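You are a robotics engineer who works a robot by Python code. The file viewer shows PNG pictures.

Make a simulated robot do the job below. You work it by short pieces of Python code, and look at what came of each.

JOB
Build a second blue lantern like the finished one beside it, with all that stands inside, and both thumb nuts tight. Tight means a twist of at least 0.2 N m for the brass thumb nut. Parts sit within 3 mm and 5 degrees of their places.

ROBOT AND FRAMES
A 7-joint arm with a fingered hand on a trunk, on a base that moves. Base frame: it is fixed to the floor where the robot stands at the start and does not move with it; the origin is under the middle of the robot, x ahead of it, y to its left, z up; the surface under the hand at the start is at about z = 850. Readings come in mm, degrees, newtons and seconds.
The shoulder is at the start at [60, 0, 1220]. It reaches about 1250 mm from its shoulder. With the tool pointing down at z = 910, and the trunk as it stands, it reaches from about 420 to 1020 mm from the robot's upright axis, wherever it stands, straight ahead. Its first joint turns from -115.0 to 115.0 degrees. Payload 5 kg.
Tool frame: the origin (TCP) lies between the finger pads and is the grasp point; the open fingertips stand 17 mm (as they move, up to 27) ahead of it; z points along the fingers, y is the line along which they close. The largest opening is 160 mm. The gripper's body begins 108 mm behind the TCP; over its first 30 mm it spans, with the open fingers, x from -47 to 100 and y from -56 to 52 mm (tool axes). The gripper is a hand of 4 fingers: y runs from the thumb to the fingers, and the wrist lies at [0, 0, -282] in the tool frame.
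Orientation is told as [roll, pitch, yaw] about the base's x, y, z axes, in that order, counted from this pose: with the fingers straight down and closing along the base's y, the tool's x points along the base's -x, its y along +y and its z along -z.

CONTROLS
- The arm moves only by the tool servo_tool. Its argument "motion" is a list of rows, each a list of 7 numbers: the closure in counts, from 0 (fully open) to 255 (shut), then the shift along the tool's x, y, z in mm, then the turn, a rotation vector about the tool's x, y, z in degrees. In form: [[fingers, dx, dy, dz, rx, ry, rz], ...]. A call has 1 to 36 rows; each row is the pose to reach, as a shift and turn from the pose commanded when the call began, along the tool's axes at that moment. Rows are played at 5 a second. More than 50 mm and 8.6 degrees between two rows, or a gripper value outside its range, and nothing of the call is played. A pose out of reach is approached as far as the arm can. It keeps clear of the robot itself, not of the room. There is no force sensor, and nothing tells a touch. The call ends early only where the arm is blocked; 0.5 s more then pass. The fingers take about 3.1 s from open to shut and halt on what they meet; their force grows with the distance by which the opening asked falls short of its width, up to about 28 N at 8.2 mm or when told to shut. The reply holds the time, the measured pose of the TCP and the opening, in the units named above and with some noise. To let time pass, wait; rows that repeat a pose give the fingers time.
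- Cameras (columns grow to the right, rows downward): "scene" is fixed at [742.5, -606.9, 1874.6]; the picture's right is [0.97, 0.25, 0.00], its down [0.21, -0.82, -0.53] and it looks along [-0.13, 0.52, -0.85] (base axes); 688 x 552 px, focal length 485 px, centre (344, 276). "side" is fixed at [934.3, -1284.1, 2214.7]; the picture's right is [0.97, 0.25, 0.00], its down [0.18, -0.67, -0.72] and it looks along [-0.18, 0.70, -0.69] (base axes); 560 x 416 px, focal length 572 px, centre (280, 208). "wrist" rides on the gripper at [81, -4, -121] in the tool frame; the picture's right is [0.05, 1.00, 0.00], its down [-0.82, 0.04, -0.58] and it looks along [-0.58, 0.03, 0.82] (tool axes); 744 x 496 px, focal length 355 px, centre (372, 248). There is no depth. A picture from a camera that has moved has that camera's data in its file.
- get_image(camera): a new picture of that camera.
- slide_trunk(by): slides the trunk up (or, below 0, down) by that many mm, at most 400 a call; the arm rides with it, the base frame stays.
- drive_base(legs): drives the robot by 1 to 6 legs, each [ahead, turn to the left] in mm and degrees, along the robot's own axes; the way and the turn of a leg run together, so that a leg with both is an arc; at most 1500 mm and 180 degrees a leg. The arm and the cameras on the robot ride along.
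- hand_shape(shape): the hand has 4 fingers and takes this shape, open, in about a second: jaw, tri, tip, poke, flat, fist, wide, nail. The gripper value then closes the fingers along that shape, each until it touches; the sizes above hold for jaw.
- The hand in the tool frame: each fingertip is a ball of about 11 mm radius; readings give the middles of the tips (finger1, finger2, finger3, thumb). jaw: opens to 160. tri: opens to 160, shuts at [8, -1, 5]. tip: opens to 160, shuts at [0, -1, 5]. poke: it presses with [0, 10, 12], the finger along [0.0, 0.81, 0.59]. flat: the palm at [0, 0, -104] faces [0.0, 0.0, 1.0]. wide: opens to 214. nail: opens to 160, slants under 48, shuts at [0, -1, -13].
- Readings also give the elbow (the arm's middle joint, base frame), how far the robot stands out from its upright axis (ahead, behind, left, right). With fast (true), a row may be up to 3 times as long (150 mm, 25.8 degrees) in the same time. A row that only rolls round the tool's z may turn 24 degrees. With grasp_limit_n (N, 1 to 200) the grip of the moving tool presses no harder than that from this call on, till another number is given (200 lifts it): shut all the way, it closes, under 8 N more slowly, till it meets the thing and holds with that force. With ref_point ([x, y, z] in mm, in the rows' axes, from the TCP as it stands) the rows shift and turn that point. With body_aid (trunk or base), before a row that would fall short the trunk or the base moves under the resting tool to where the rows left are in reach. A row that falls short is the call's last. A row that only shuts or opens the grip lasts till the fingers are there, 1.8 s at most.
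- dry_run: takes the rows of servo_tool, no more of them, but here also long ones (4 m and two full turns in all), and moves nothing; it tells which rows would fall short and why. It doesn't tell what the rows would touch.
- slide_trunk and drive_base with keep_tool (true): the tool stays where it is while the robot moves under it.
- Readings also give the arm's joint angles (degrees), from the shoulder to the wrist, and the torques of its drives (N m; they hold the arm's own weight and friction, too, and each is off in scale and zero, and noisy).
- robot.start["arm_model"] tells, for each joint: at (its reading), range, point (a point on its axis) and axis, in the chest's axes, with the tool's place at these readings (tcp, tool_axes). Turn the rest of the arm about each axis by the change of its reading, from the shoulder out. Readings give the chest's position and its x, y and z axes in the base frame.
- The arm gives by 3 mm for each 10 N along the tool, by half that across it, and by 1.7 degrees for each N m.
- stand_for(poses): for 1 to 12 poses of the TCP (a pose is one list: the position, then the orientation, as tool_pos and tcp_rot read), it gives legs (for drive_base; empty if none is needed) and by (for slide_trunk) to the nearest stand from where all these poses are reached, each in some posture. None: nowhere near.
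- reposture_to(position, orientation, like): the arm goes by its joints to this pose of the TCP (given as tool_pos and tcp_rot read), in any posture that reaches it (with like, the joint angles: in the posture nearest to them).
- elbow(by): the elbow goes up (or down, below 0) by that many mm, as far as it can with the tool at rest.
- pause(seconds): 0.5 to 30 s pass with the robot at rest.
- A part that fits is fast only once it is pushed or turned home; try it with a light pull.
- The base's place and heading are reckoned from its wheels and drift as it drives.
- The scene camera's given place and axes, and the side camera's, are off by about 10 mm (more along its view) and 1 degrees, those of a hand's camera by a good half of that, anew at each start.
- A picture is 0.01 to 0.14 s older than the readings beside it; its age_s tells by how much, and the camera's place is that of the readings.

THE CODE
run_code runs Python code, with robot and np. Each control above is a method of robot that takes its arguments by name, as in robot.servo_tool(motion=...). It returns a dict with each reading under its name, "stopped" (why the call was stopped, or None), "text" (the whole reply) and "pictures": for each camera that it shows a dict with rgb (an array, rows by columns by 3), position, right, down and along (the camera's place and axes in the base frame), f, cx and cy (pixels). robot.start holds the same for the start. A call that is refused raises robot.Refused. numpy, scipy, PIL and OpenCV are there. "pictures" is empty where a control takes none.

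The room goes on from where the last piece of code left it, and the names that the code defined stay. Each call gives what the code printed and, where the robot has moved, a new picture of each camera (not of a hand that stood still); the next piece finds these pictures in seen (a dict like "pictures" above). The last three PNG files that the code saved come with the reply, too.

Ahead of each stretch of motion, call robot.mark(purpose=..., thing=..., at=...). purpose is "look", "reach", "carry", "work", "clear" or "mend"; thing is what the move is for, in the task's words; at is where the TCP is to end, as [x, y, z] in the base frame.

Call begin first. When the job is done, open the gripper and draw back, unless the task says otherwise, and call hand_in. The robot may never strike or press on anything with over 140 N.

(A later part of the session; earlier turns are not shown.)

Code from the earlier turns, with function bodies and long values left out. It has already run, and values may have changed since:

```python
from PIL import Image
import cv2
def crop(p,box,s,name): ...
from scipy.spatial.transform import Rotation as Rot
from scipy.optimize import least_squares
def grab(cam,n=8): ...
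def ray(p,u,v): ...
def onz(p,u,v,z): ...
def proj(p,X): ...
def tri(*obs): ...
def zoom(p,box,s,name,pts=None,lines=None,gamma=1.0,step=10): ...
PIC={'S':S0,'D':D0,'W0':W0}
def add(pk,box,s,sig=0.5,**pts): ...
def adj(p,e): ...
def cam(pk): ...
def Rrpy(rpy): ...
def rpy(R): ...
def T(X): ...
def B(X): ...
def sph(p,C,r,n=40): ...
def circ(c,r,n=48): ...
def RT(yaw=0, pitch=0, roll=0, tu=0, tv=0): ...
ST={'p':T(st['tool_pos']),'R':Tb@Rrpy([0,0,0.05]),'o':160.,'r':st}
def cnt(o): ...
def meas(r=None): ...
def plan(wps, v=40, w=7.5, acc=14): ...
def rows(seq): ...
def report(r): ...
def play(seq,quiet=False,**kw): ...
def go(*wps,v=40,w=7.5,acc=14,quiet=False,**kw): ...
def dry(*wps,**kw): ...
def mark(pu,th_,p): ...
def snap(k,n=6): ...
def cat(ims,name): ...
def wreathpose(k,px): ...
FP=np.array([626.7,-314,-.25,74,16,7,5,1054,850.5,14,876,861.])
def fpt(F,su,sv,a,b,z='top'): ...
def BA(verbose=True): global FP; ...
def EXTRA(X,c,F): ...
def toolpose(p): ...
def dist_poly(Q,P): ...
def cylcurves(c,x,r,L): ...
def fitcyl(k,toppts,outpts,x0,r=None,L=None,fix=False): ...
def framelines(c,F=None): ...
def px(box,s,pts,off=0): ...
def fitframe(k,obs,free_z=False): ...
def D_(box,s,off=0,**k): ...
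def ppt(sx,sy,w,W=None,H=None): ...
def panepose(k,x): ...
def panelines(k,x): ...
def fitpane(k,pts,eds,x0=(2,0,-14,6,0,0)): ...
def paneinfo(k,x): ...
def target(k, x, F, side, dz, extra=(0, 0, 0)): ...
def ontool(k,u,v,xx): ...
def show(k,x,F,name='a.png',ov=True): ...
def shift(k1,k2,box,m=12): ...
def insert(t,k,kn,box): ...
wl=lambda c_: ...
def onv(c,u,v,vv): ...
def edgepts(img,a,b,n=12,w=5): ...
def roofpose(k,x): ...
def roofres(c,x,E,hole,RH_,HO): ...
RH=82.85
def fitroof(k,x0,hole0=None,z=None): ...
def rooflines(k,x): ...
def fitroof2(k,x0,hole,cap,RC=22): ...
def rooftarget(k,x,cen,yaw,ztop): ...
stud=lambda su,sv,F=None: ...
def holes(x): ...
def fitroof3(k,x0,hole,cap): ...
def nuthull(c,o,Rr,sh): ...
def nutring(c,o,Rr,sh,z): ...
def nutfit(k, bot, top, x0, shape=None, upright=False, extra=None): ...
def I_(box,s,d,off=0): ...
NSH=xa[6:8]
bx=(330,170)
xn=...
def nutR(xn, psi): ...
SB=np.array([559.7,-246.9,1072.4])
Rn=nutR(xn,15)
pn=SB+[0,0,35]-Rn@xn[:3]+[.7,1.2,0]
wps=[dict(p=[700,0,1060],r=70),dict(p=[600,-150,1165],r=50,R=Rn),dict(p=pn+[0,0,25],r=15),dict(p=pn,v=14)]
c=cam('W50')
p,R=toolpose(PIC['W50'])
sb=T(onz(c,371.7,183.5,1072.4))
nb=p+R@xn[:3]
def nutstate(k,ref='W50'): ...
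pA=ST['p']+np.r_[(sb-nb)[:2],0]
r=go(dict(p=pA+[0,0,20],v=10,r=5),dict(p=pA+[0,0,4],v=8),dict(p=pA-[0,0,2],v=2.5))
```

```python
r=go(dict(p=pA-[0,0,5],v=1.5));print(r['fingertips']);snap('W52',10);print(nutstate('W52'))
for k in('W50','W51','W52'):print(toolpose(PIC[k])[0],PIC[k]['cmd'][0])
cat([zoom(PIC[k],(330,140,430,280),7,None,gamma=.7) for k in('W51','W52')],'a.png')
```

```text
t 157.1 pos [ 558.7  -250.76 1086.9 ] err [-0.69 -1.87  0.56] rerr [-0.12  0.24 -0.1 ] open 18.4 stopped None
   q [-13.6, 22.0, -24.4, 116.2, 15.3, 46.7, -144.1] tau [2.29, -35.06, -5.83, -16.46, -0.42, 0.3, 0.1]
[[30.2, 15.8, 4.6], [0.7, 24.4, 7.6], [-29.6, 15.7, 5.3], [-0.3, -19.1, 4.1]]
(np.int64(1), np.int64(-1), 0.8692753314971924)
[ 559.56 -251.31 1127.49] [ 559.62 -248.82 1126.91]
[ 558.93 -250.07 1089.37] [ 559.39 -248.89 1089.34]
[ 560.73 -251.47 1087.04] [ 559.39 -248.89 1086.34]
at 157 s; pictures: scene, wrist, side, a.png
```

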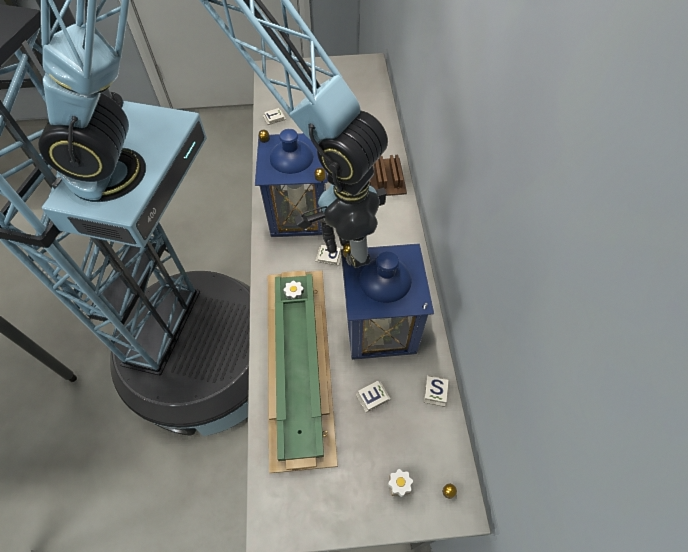

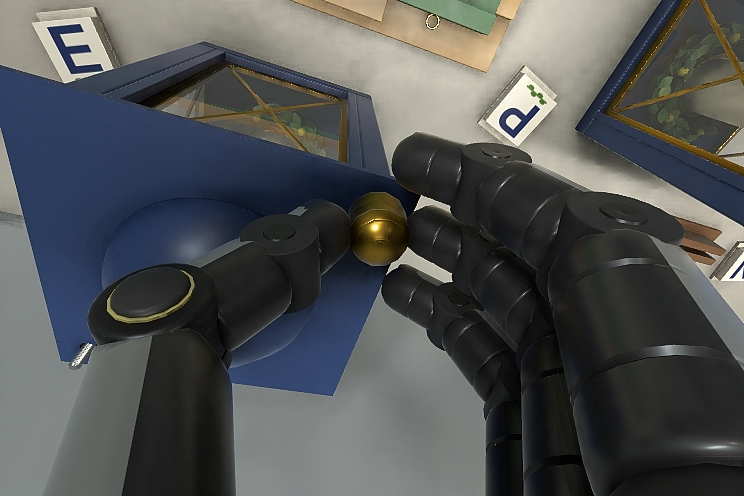

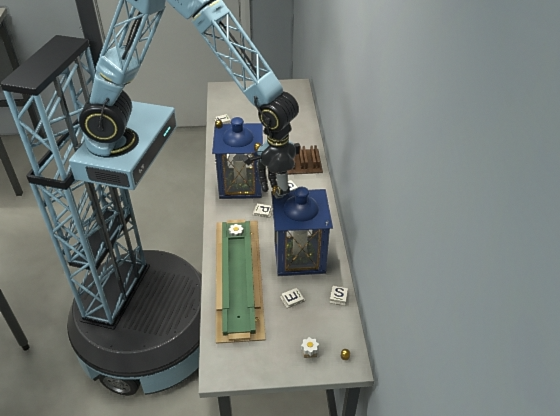

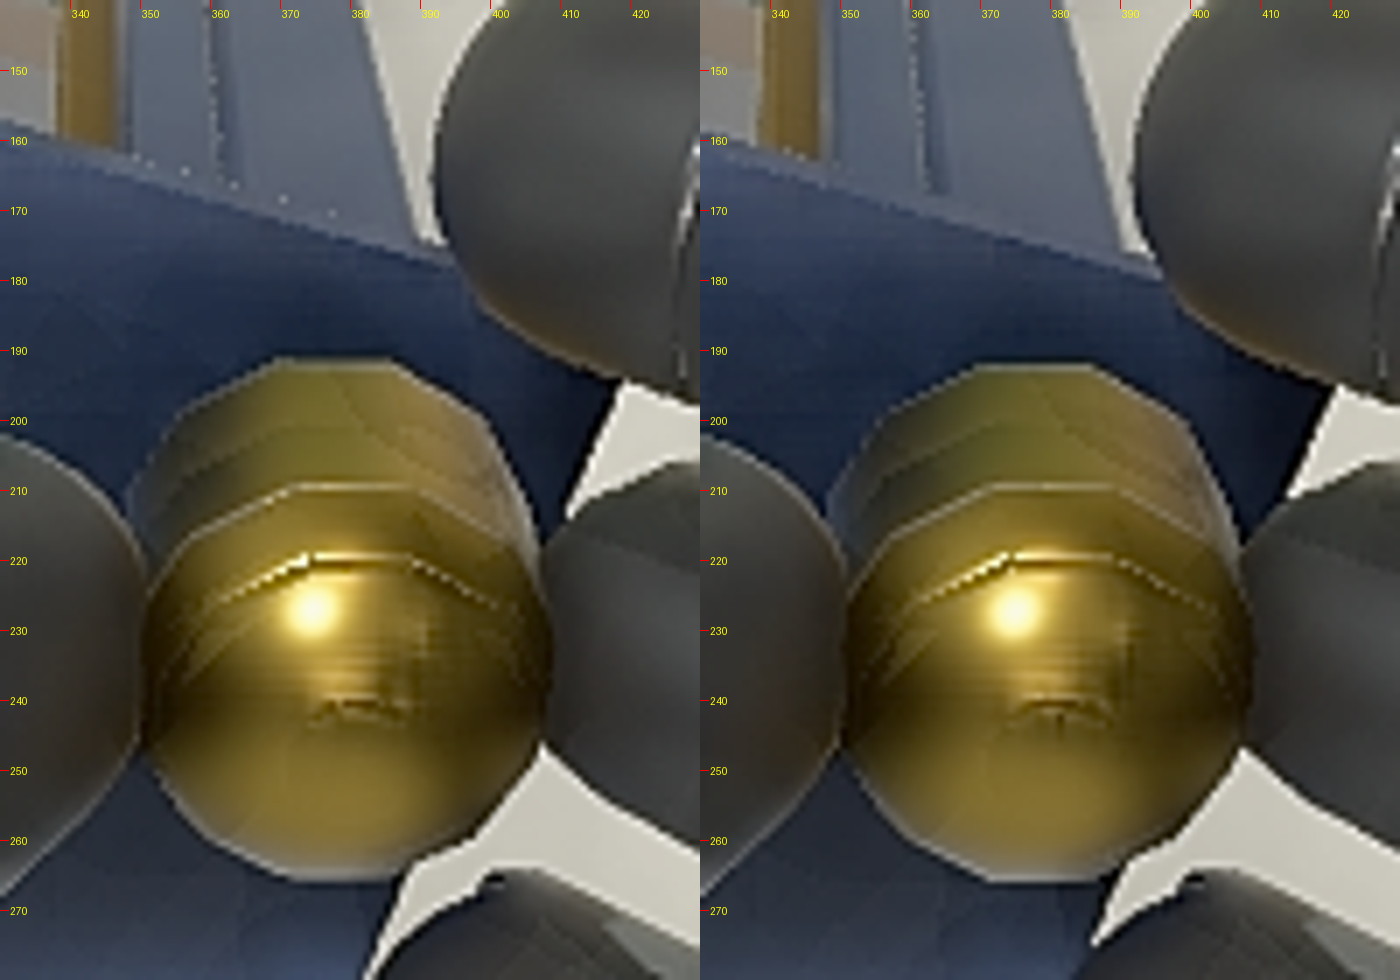

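```python
XR=np.array([626.0,-313.3,1059.4,0,0,-.5])
def track(k,segs,w=5):
    # camera shift that lays the seated roof's edges on the picture; returns the true TCP
    im=PIC[k]['rgb'];c0=cam(k);Rr=Rot.from_euler('xyz',XR[3:6],degrees=True).as_matrix();d=np.zeros(3)
    ed={'L':((-1,-1),(1,-1)),'R':((-1,1),(1,1)),'F':((1,-1),(1,1)),'N':((-1,-1),(-1,1))}
    for it in range(2):
        P=lambda q,d:proj(c0,B(XR[:3]-d+Rr@np.array(q,float)));E=[]
        for e,t0,t1 in segs:
            a,b=[np.array([s[0]*RH,s[1]*RH,0]) for s in ed[e]];E.append((a,b,edgepts(im,P(a+(b-a)*t0,d),P(a+(b-a)*t1,d),8,w if it==0 else 2.5)))
        def f(d):
            r=[]
            for a,b,Q in E:
                a,b=P(a,d),P(b,d);n=np.array([a[1]-b[1],b[0]-a[0]]);n/=np.linalg.norm(n);r+=list((Q-a)@n/.3)
            return np.array(r)
        s=least_squares(f,d,loss='soft_l1');d=s.x
    return toolpose(PIC[k])[0]+d,np.median(np.abs(s.fun))
SEG=[('L',.1,.6),('R',.4,.9),('F',.7,.97)]
r=go(dict(p=pA-[0,0,8.5],v=1.5));print(r['fingertips']);snap('W53',10);print(nutstate('W53'))
for k in('W50','W51','W52','W53'):print(track(k,SEG),PIC[k]['cmd'][0])
cat([zoom(PIC[k],(330,140,430,280),7,None,gamma=.7) for k in('W52','W53')],'a.png')
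```

```text
t 158.2 pos [ 558.24 -249.65 1083.2 ] err [-1.15 -0.75  0.36] rerr [-0.12  0.24 -0.1 ] open 17.9 stopped None
   q [-13.5, 22.2, -24.2, 116.4, 15.5, 46.3, -144.2] tau [2.8, -35.48, -6.91, -15.11, -0.75, 0.31, 0.12]
[[30.3, 16.8, 5.5], [0.7, 24.4, 7.6], [-29.6, 15.7, 5.3], [-0.3, -19.1, 4.1]]
(np.int64(1), np.int64(1), 0.8572553396224976)
(array([ 559.47, -250.19, 1126.57]), np.float64(0.2935060537792047)) [ 559.62 -248.82 1126.91]
(array([ 558.98, -250.72, 1088.91]), np.float64(0.293744885406455)) [ 559.39 -248.89 1089.34]
(array([ 559.39, -250.75, 1087.02]), np.float64(0.2045337570422273)) [ 559.39 -248.89 1086.34]
(array([ 559.19, -250.46, 1082.7 ]), np.float64(0.3650332506612368)) [ 559.39 -248.89 1082.84]
at 158 s; pictures: scene, wrist, side, a.png
```

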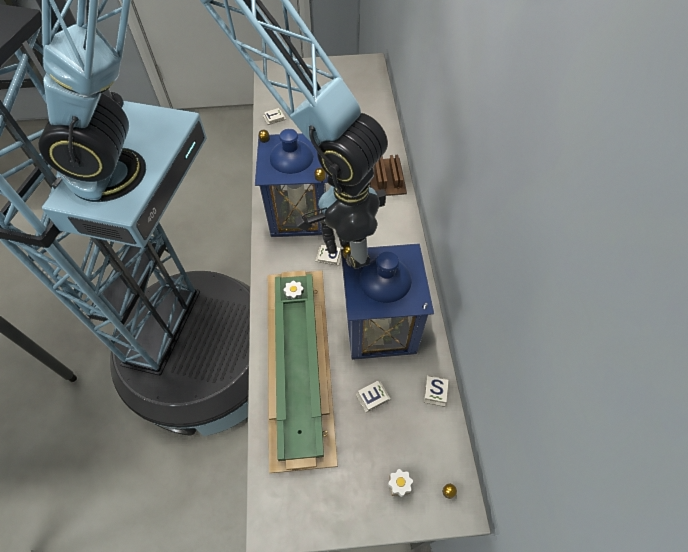

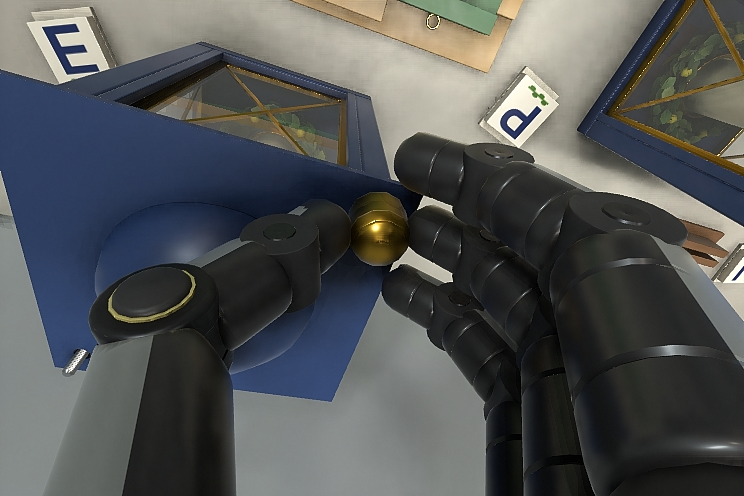

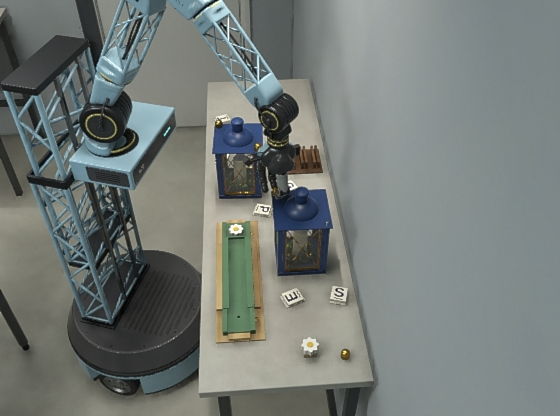

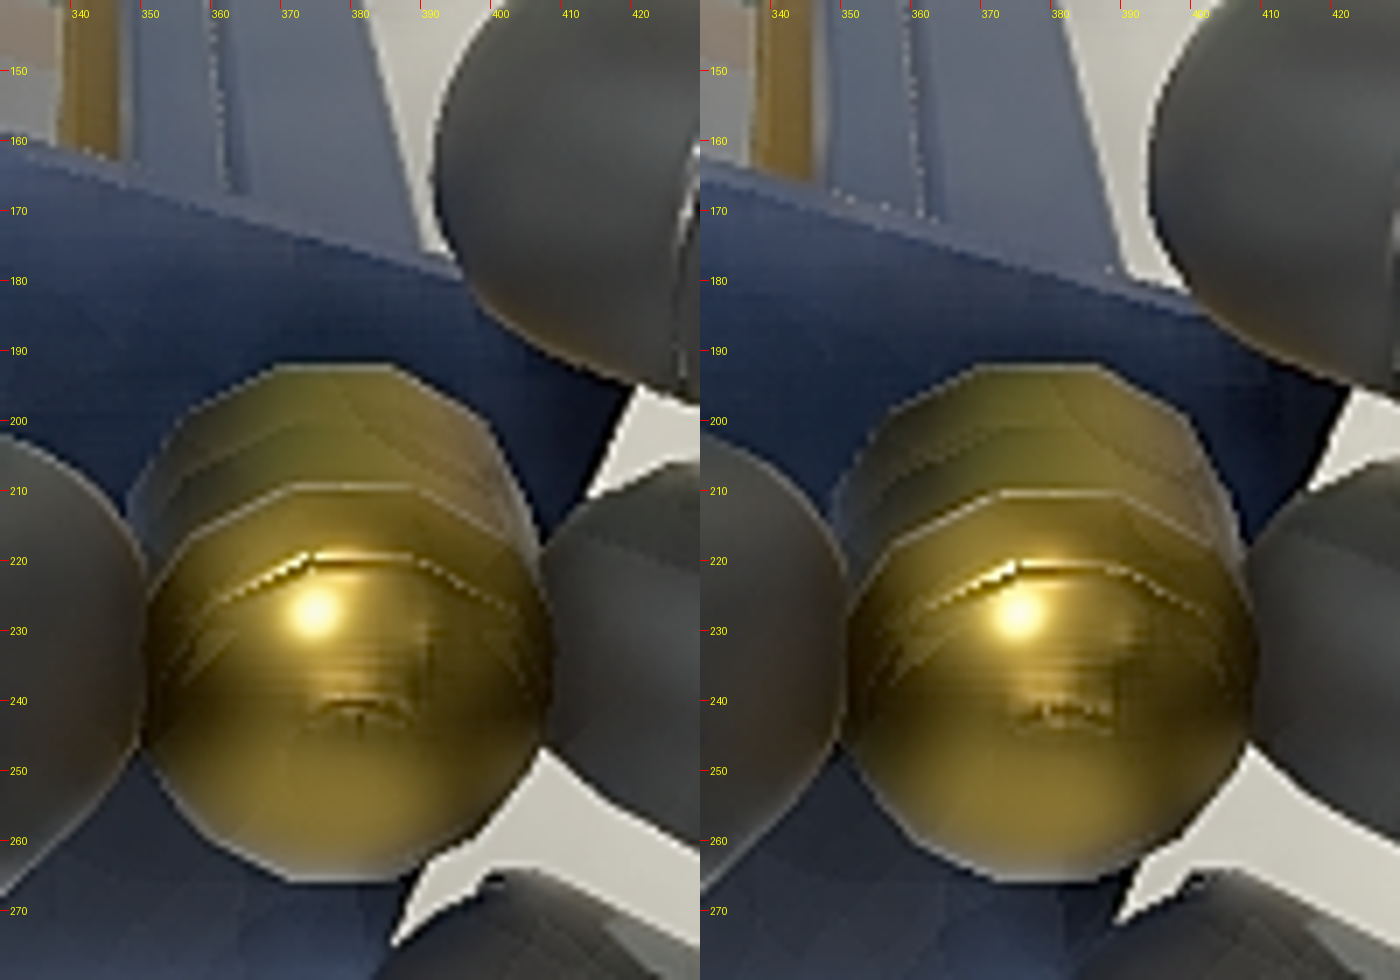

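```python
import inspect
snap('W54');Image.fromarray(PIC['W54']['rgb']).resize((1488,992),Image.BICUBIC).save('a.png')
PIC['S54']=grab('scene',6);PIC['D54']=grab('side',6)
Image.fromarray(PIC['S54']['rgb']).resize((1376,1104),Image.BICUBIC).save('b.png')
zoom(PIC['W54'],(300,150,450,280),7,'c.png',gamma=.8)
print(robot.start['arm_model'])
```

```text
{'at': [-17.51, 15.97, 27.79, 104.09, -8.35, 61.96, -41.68], 'range': [[-112.0, 112.0], [-18.0, 155.0], [-147.0, 147.0], [2.0, 147.0], [-164.0, 164.0], [-115.0, 115.0], [-172.0, 172.0]], 'point': [[59.9, -0.2, -99.9], [59.9, -0.2, 0.1], [99.2, 12.1, 144.1], [219.8, 71.3, 469.5], [324.4, 179.3, 438.0], [508.3, 385.9, 290.7], [508.3, 385.9, 220.7]], 'axis': [[0.0001, 0.0002, -1.0], [-0.3009, 0.9536, 0.0002], [0.2623, 0.0826, 0.9615], [-0.6937, 0.7088, 0.1283], [0.5868, 0.6594, -0.47], [-0.747, 0.6649, 0.0001], [-0.0001, 0.0001, -1.0]], 'slides': [False, False, False, False, False, False, False], 'tcp': [508.3, 386.0, 9.0], 'tool_axes': [[-1.0, -0.0001, 0.0001], [-0.0001, 1.0, 0.0001], [-0.0001, 0.0001, -1.0]]}
at 158 s; pictures: a.png, b.png, c.png
```

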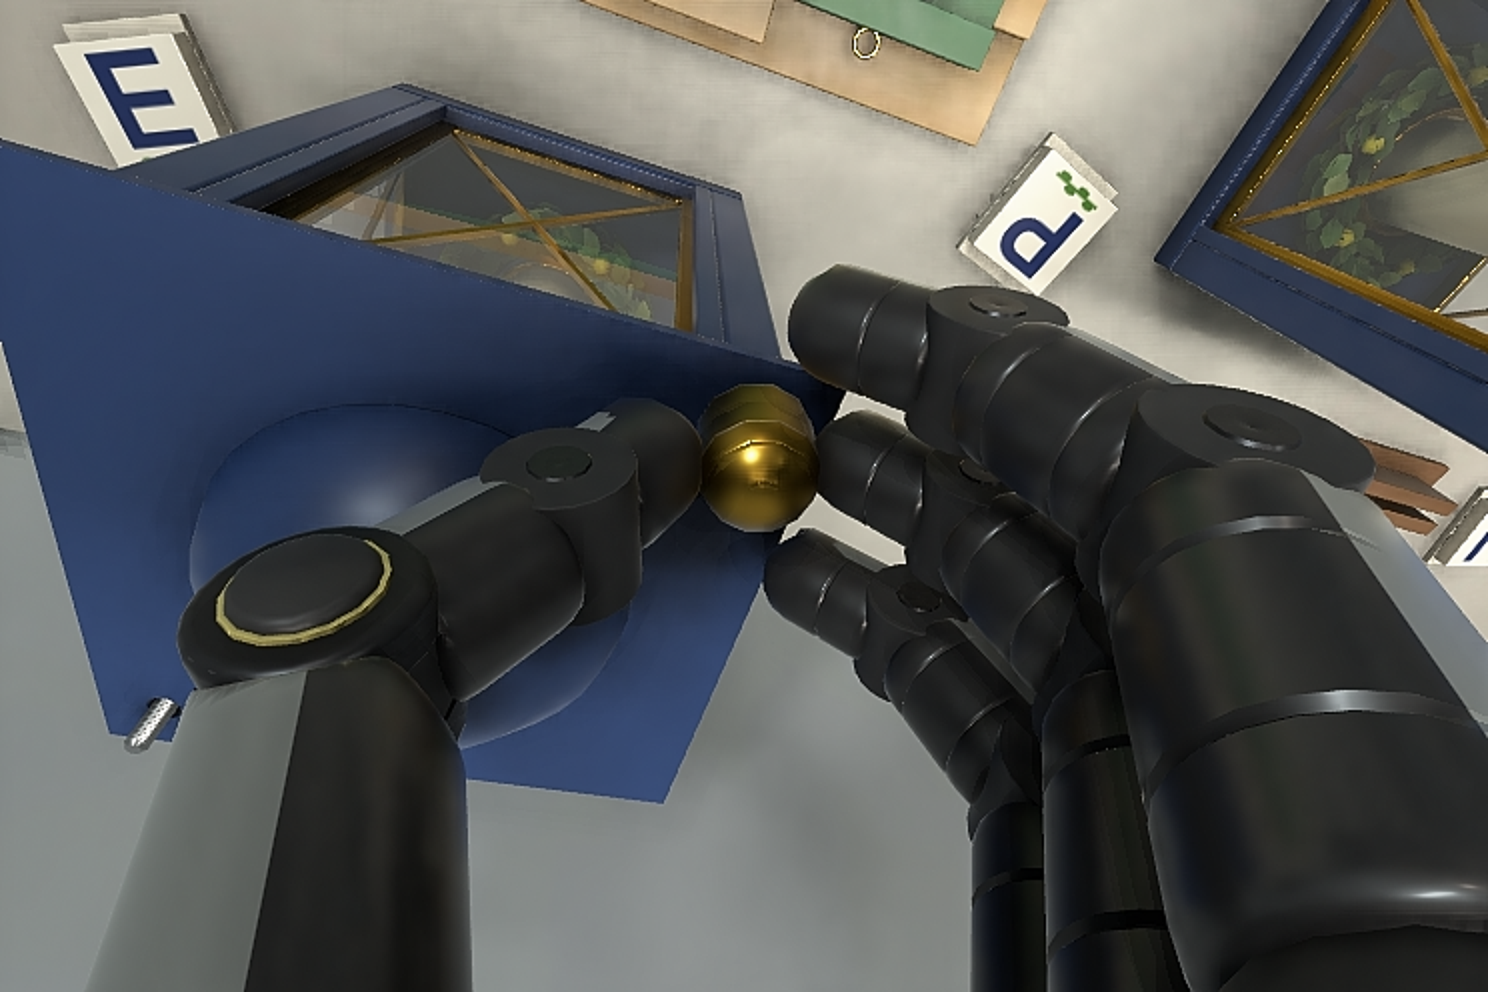

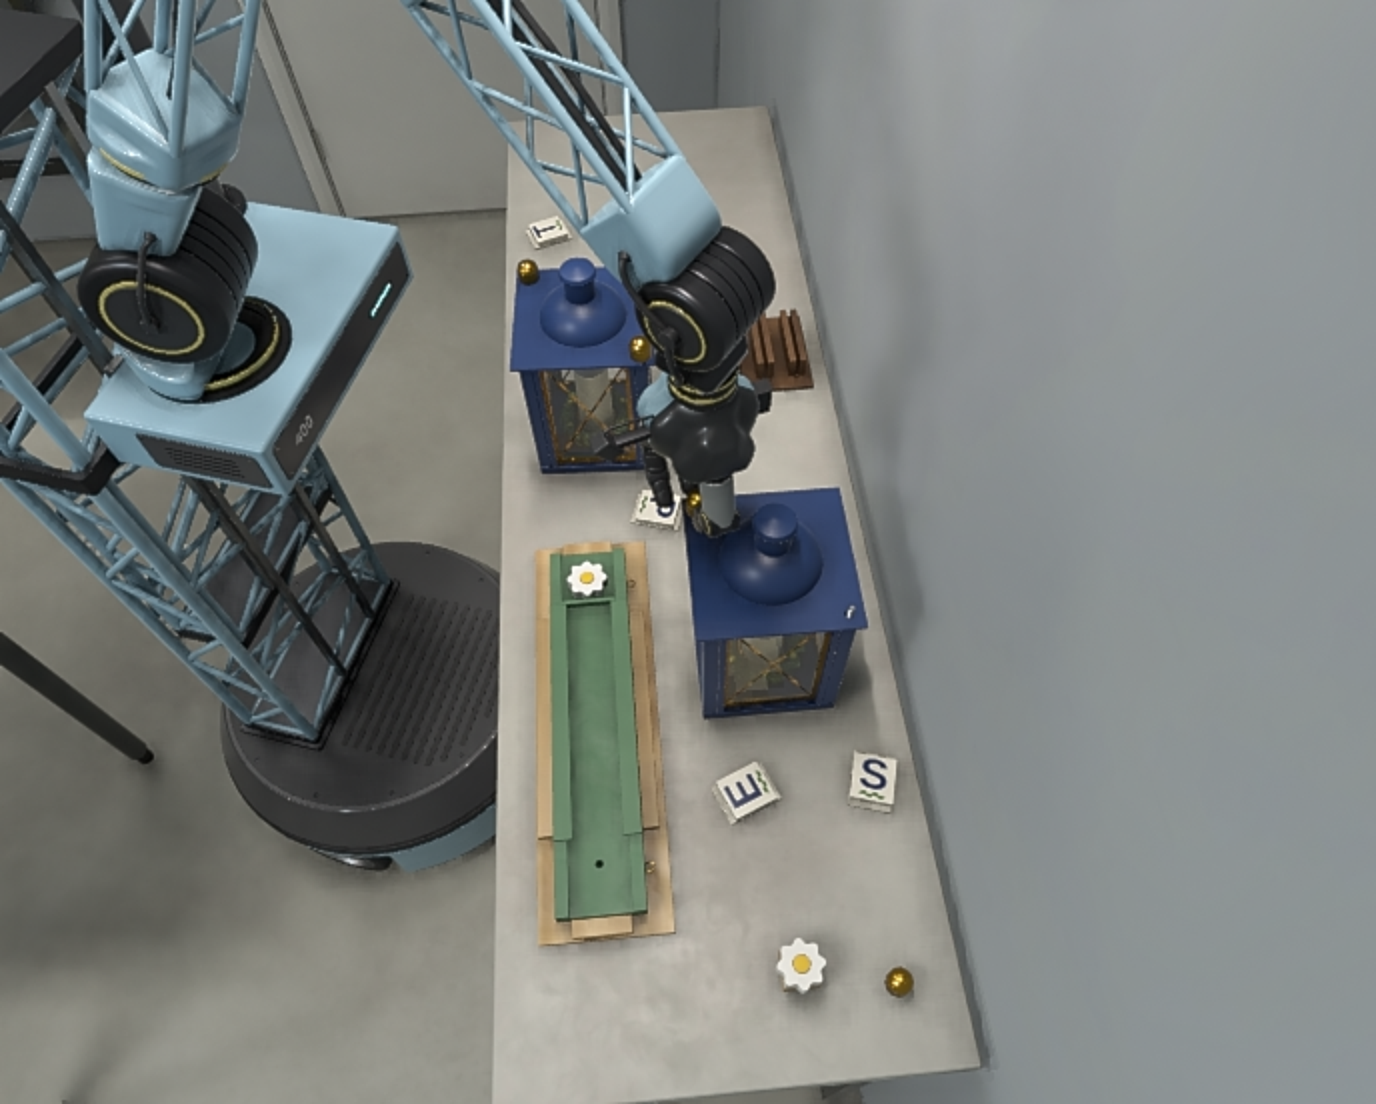

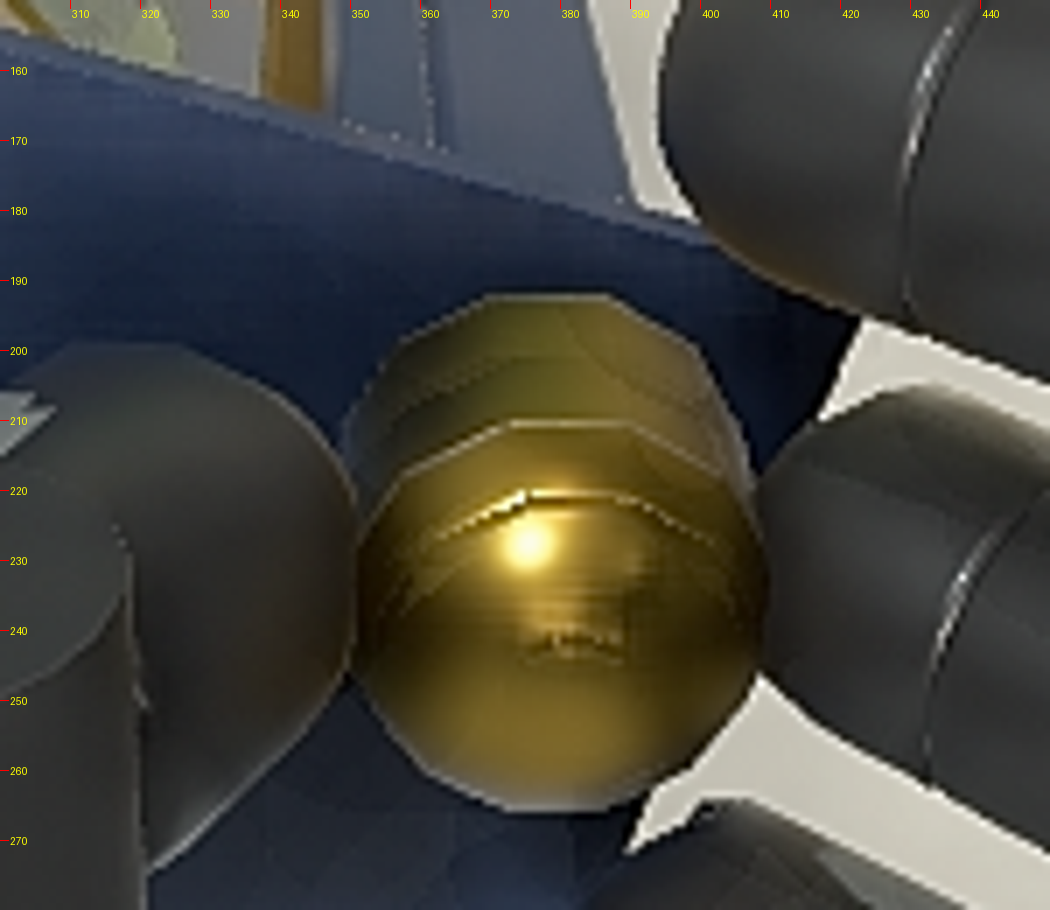

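```python
print(track('W54',SEG))
p=ST['p']-[0,0,3.0]
mark('work','thumb nut',p)
play([(ST['p']-[0,0,1.5],ST['R'],16),(p,ST['R'],16),(p,ST['R'],16)])
snap('W55');print(track('W55',SEG),nutstate('W55'),ST['r']['fingertips'])
cat([zoom(PIC[k],(320,160,440,280),6,None,gamma=.7) for k in('W54','W55')],'a.png')
```

```text
(array([ 559.1 , -250.48, 1082.76]), np.float64(0.3652236872839405))
t 158.9 pos [ 559.34 -250.45 1082.1 ] err [-0.05 -1.56  2.26] rerr [0.07 0.29 0.  ] open 17.7 stopped None
   q [-13.4, 22.4, -24.1, 116.4, 15.5, 46.2, -144.3] tau [3.19, -34.75, -6.69, -14.87, -0.63, -0.14, 0.09]
(array([ 559.76, -250.35, 1081.54]), np.float64(0.3327377385732627)) (np.int64(1), np.int64(2), 0.870887815952301) [[30.3, 16.8, 5.5], [0.7, 24.4, 7.6], [-29.6, 15.7, 5.3], [-0.3, -19.1, 4.1]]
at 159 s; pictures: scene, wrist, side, a.png
```

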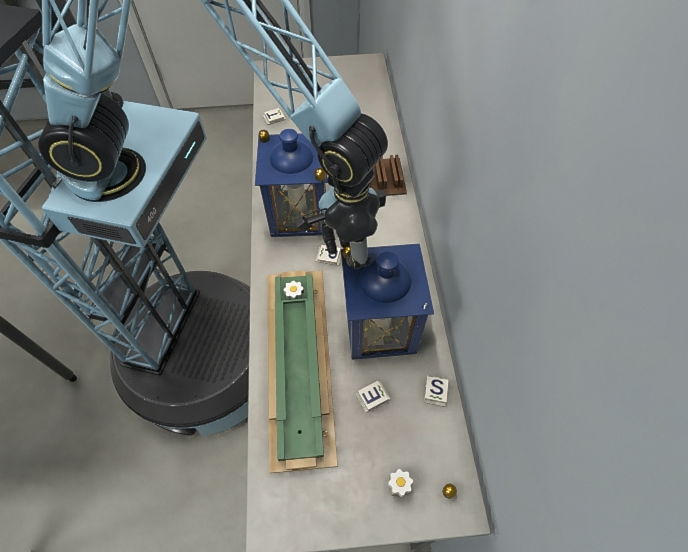

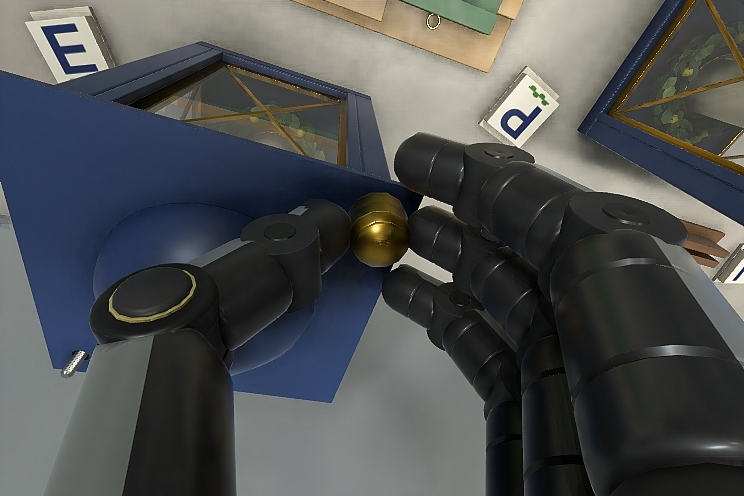

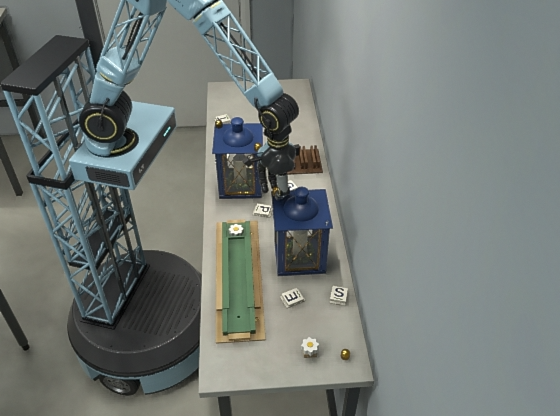

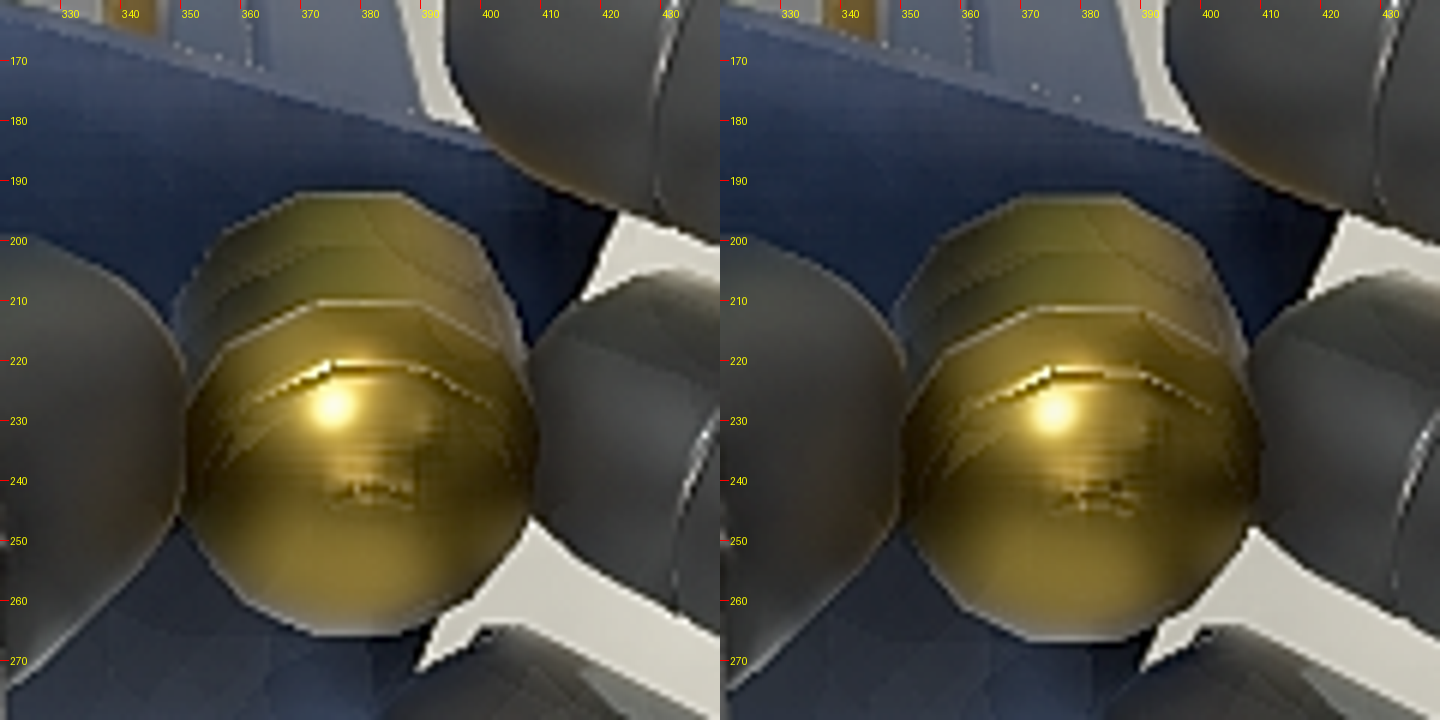

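```python
def tq(n=30):
    a=[robot.get_image(camera='side') for i in range(n)]
    t=np.array([x['joint torques'] for x in a]);return t.mean(0),t.std(0),a[0]['time'],a[-1]['time']
try:
    print(tq(20))
except Exception as e: print('no torques',e, robot.get_image(camera='side').keys())
NB=ST['p']+ST['R']@xn[:3];print('nut base cmd',NB)
seq=[]
for ps in np.linspace(15,-55,10)[1:]:
    R=nutR(xn,ps);seq.append((NB-R@xn[:3],R,16))
mark('work','thumb nut',seq[-1][0])
play(seq)
snap('W56');print(ST['r']['fingertips'])
cat([zoom(PIC[k],(320,160,440,280),6,None,gamma=.7) for k in('W55','W56')],'a.png')
```

```text
no torques 'joint torques' dict_keys(['stopped', 'text', 'taken', 'pictures'])
nut base cmd [ 560.17 -245.77 1060.33]
t 161.2 pos [ 556.29 -247.92 1080.8 ] err [-0.68 -1.82  0.96] rerr [ 0.14 -0.08 -0.2 ] open 17.8 stopped None
   q [-27.5, 23.7, -40.9, 119.5, 26.5, 43.8, -84.1] tau [1.19, -31.3, -8.31, -13.71, -0.39, 0.01, 0.06]
[[30.3, 16.8, 5.5], [1.2, 23.2, 6.0], [-29.6, 15.7, 5.3], [-0.3, -19.1, 4.1]]
at 161 s; pictures: scene, wrist, side, a.png
```

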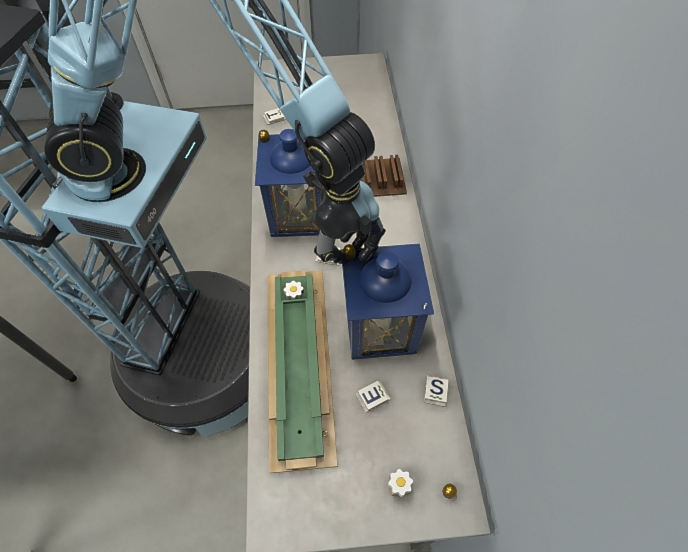

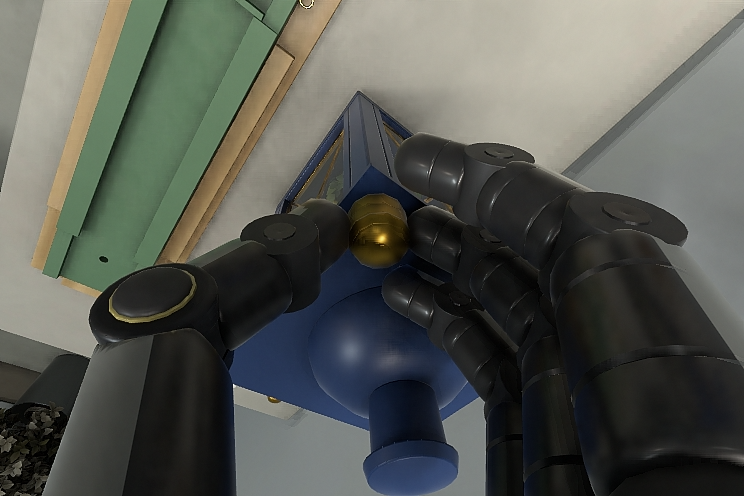

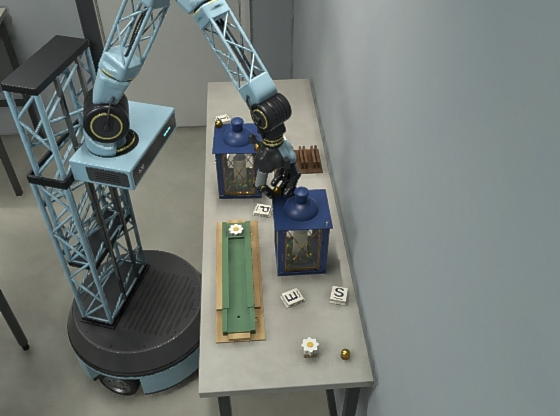

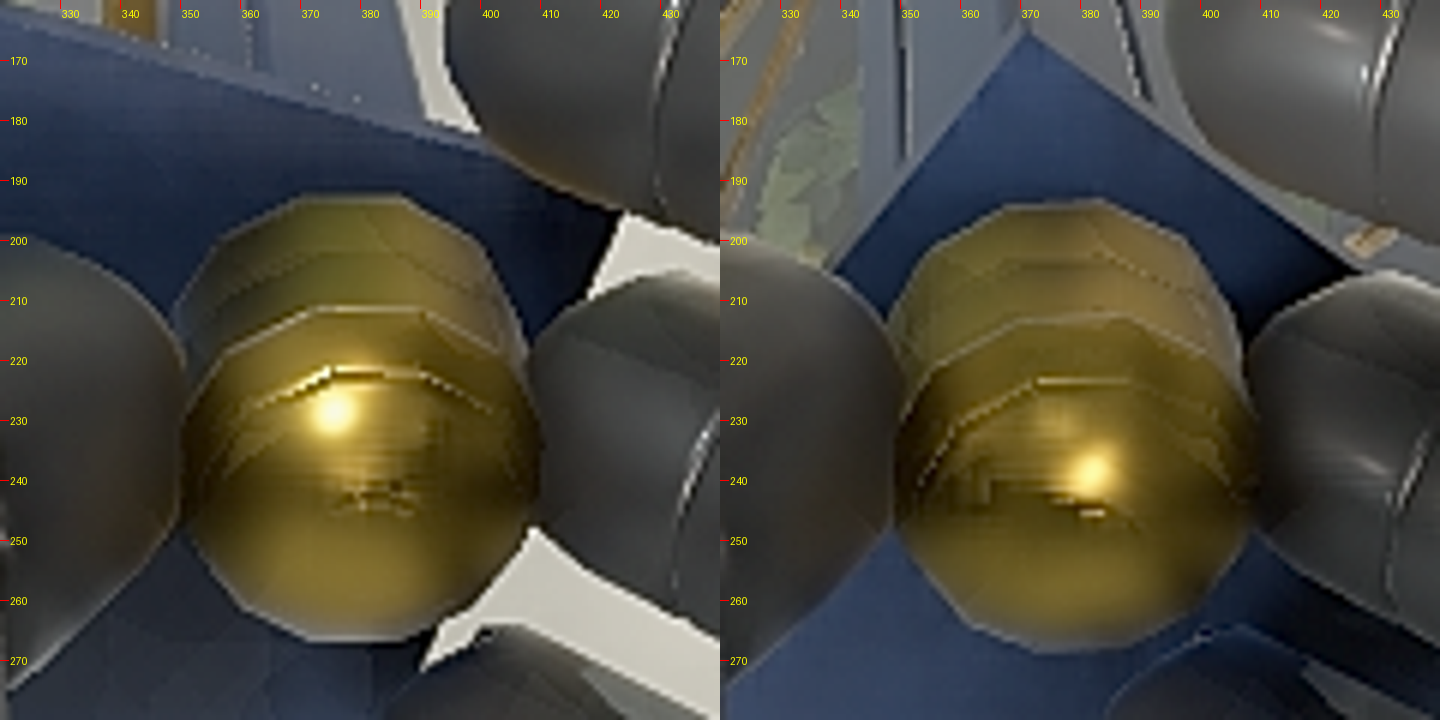

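```python
def sp(c,ps,z,off=(-1.0,1.8)):   # pose with the nut axis through c (commanded u,v), TCP height z
    R=nutR([0,0,0,3.0,0],ps);q=R@np.array([off[0],off[1],19.6]);return np.array([c[0]-q[0],c[1]-q[1],z]),R
def arc(c,a,b,z0,z1,o,step=8.4):
    n=int(np.ceil(abs(b-a)/step));return [sp(c,a+(b-a)*t,z0+(z1-z0)*t)+(o,) for t in np.arange(1,n+1)/n]
CB=np.array([560.2,-245.9])
s=[(ST['p'],ST['R'],34)]+arc(CB,-55,18,1079.8,1078.9,34)
mark('work','thumb nut',s[-1][0])
play(s)
snap('W57');print(ST['r']['fingertips'],track('W57',SEG))
cat([zoom(PIC[k],(320,160,440,280),6,None,gamma=.7) for k in('W55','W57')],'a.png')
```

```text
t 164.7 pos [ 556.3  -250.35 1080.3 ] err [-3.82 -1.46  1.4 ] rerr [-0.16 -0.16 -0.7 ] open 32.2 stopped None
   q [-13.7, 22.3, -24.6, 116.7, 15.4, 45.9, -146.8] tau [-1.72, -34.71, -2.61, -19.11, 0.93, -1.7, 0.0]
[[29.7, 26.4, 6.1], [0.2, 28.0, 5.5], [-29.1, 28.3, 5.4], [0.0, -25.6, 3.4]] (array([ 559.5 , -253.52, 1078.75]), np.float64(2.954978575165268))
at 165 s; pictures: scene, wrist, side, a.png
```

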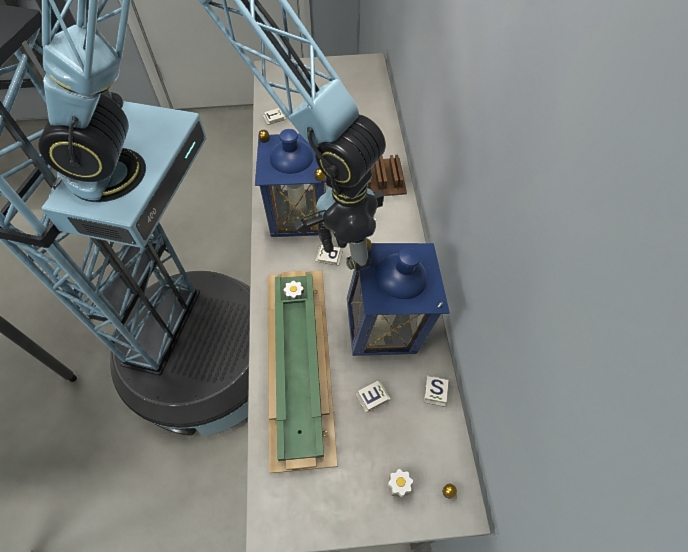

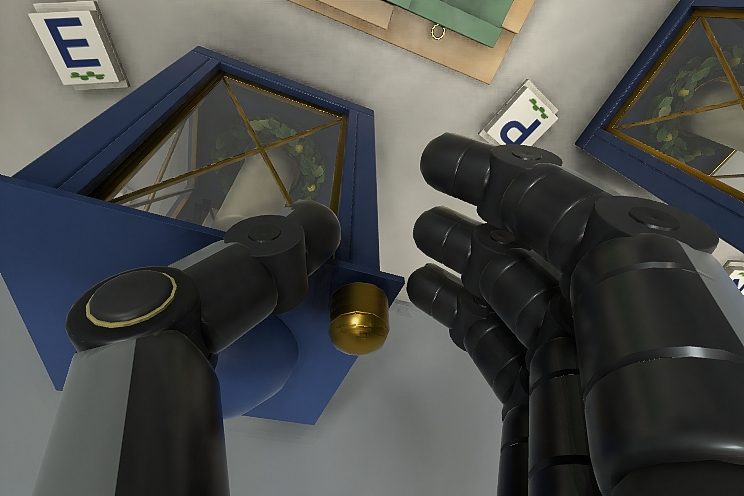

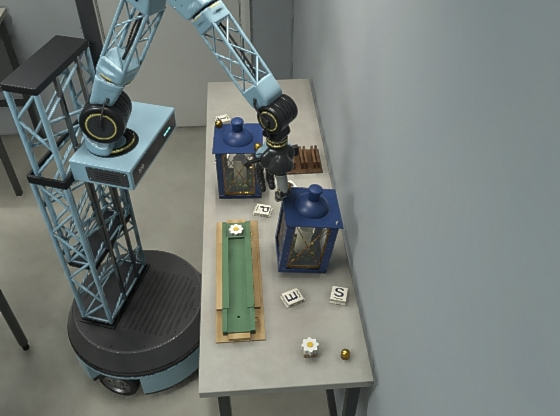

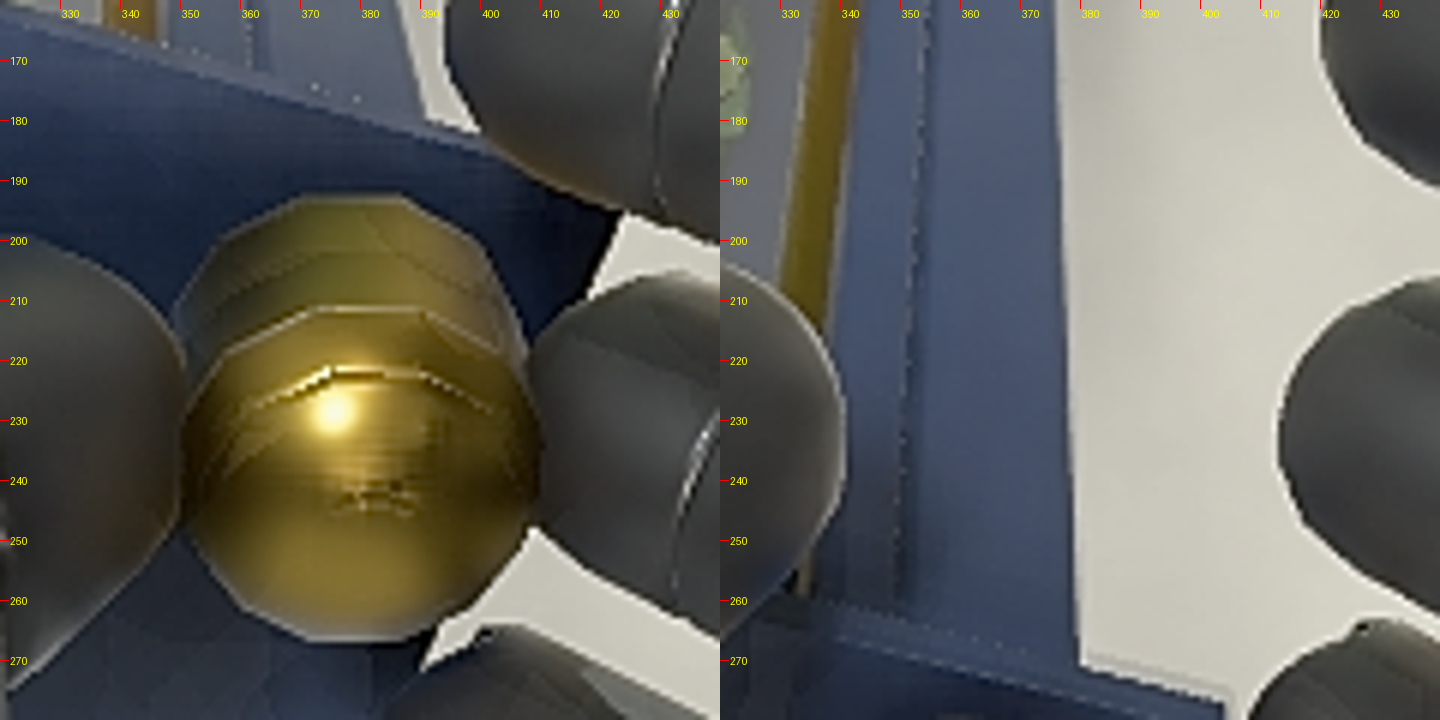

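```python
PIC['S57']=grab('scene',8);PIC['D57']=grab('side',8)
Image.fromarray((255*(PIC['W57']['rgb']/255.)**.75).astype(np.uint8)).resize((1488,992),Image.BICUBIC).save('a.png')
cat([zoom(PIC[k],(310,210,470,380),5,None,gamma=.7) for k in('S54','S57')],'b.png')
cat([zoom(PIC[k],(245,150,365,290),6,None,gamma=.7) for k in('D54','D57')],'c.png')
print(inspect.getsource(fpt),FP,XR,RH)
print(robot.get_image(camera='side')['text'])
```

```text
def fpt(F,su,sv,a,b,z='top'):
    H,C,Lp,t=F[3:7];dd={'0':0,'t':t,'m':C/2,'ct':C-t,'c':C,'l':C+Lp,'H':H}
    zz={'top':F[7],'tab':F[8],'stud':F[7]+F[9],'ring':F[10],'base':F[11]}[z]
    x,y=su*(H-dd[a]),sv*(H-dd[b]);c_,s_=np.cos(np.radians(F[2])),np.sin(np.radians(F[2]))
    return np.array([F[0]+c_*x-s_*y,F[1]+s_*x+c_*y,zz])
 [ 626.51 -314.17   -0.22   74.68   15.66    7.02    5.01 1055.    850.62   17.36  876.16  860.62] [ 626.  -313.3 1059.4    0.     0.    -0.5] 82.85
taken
at 165 s; pictures: a.png, b.png, c.png
```

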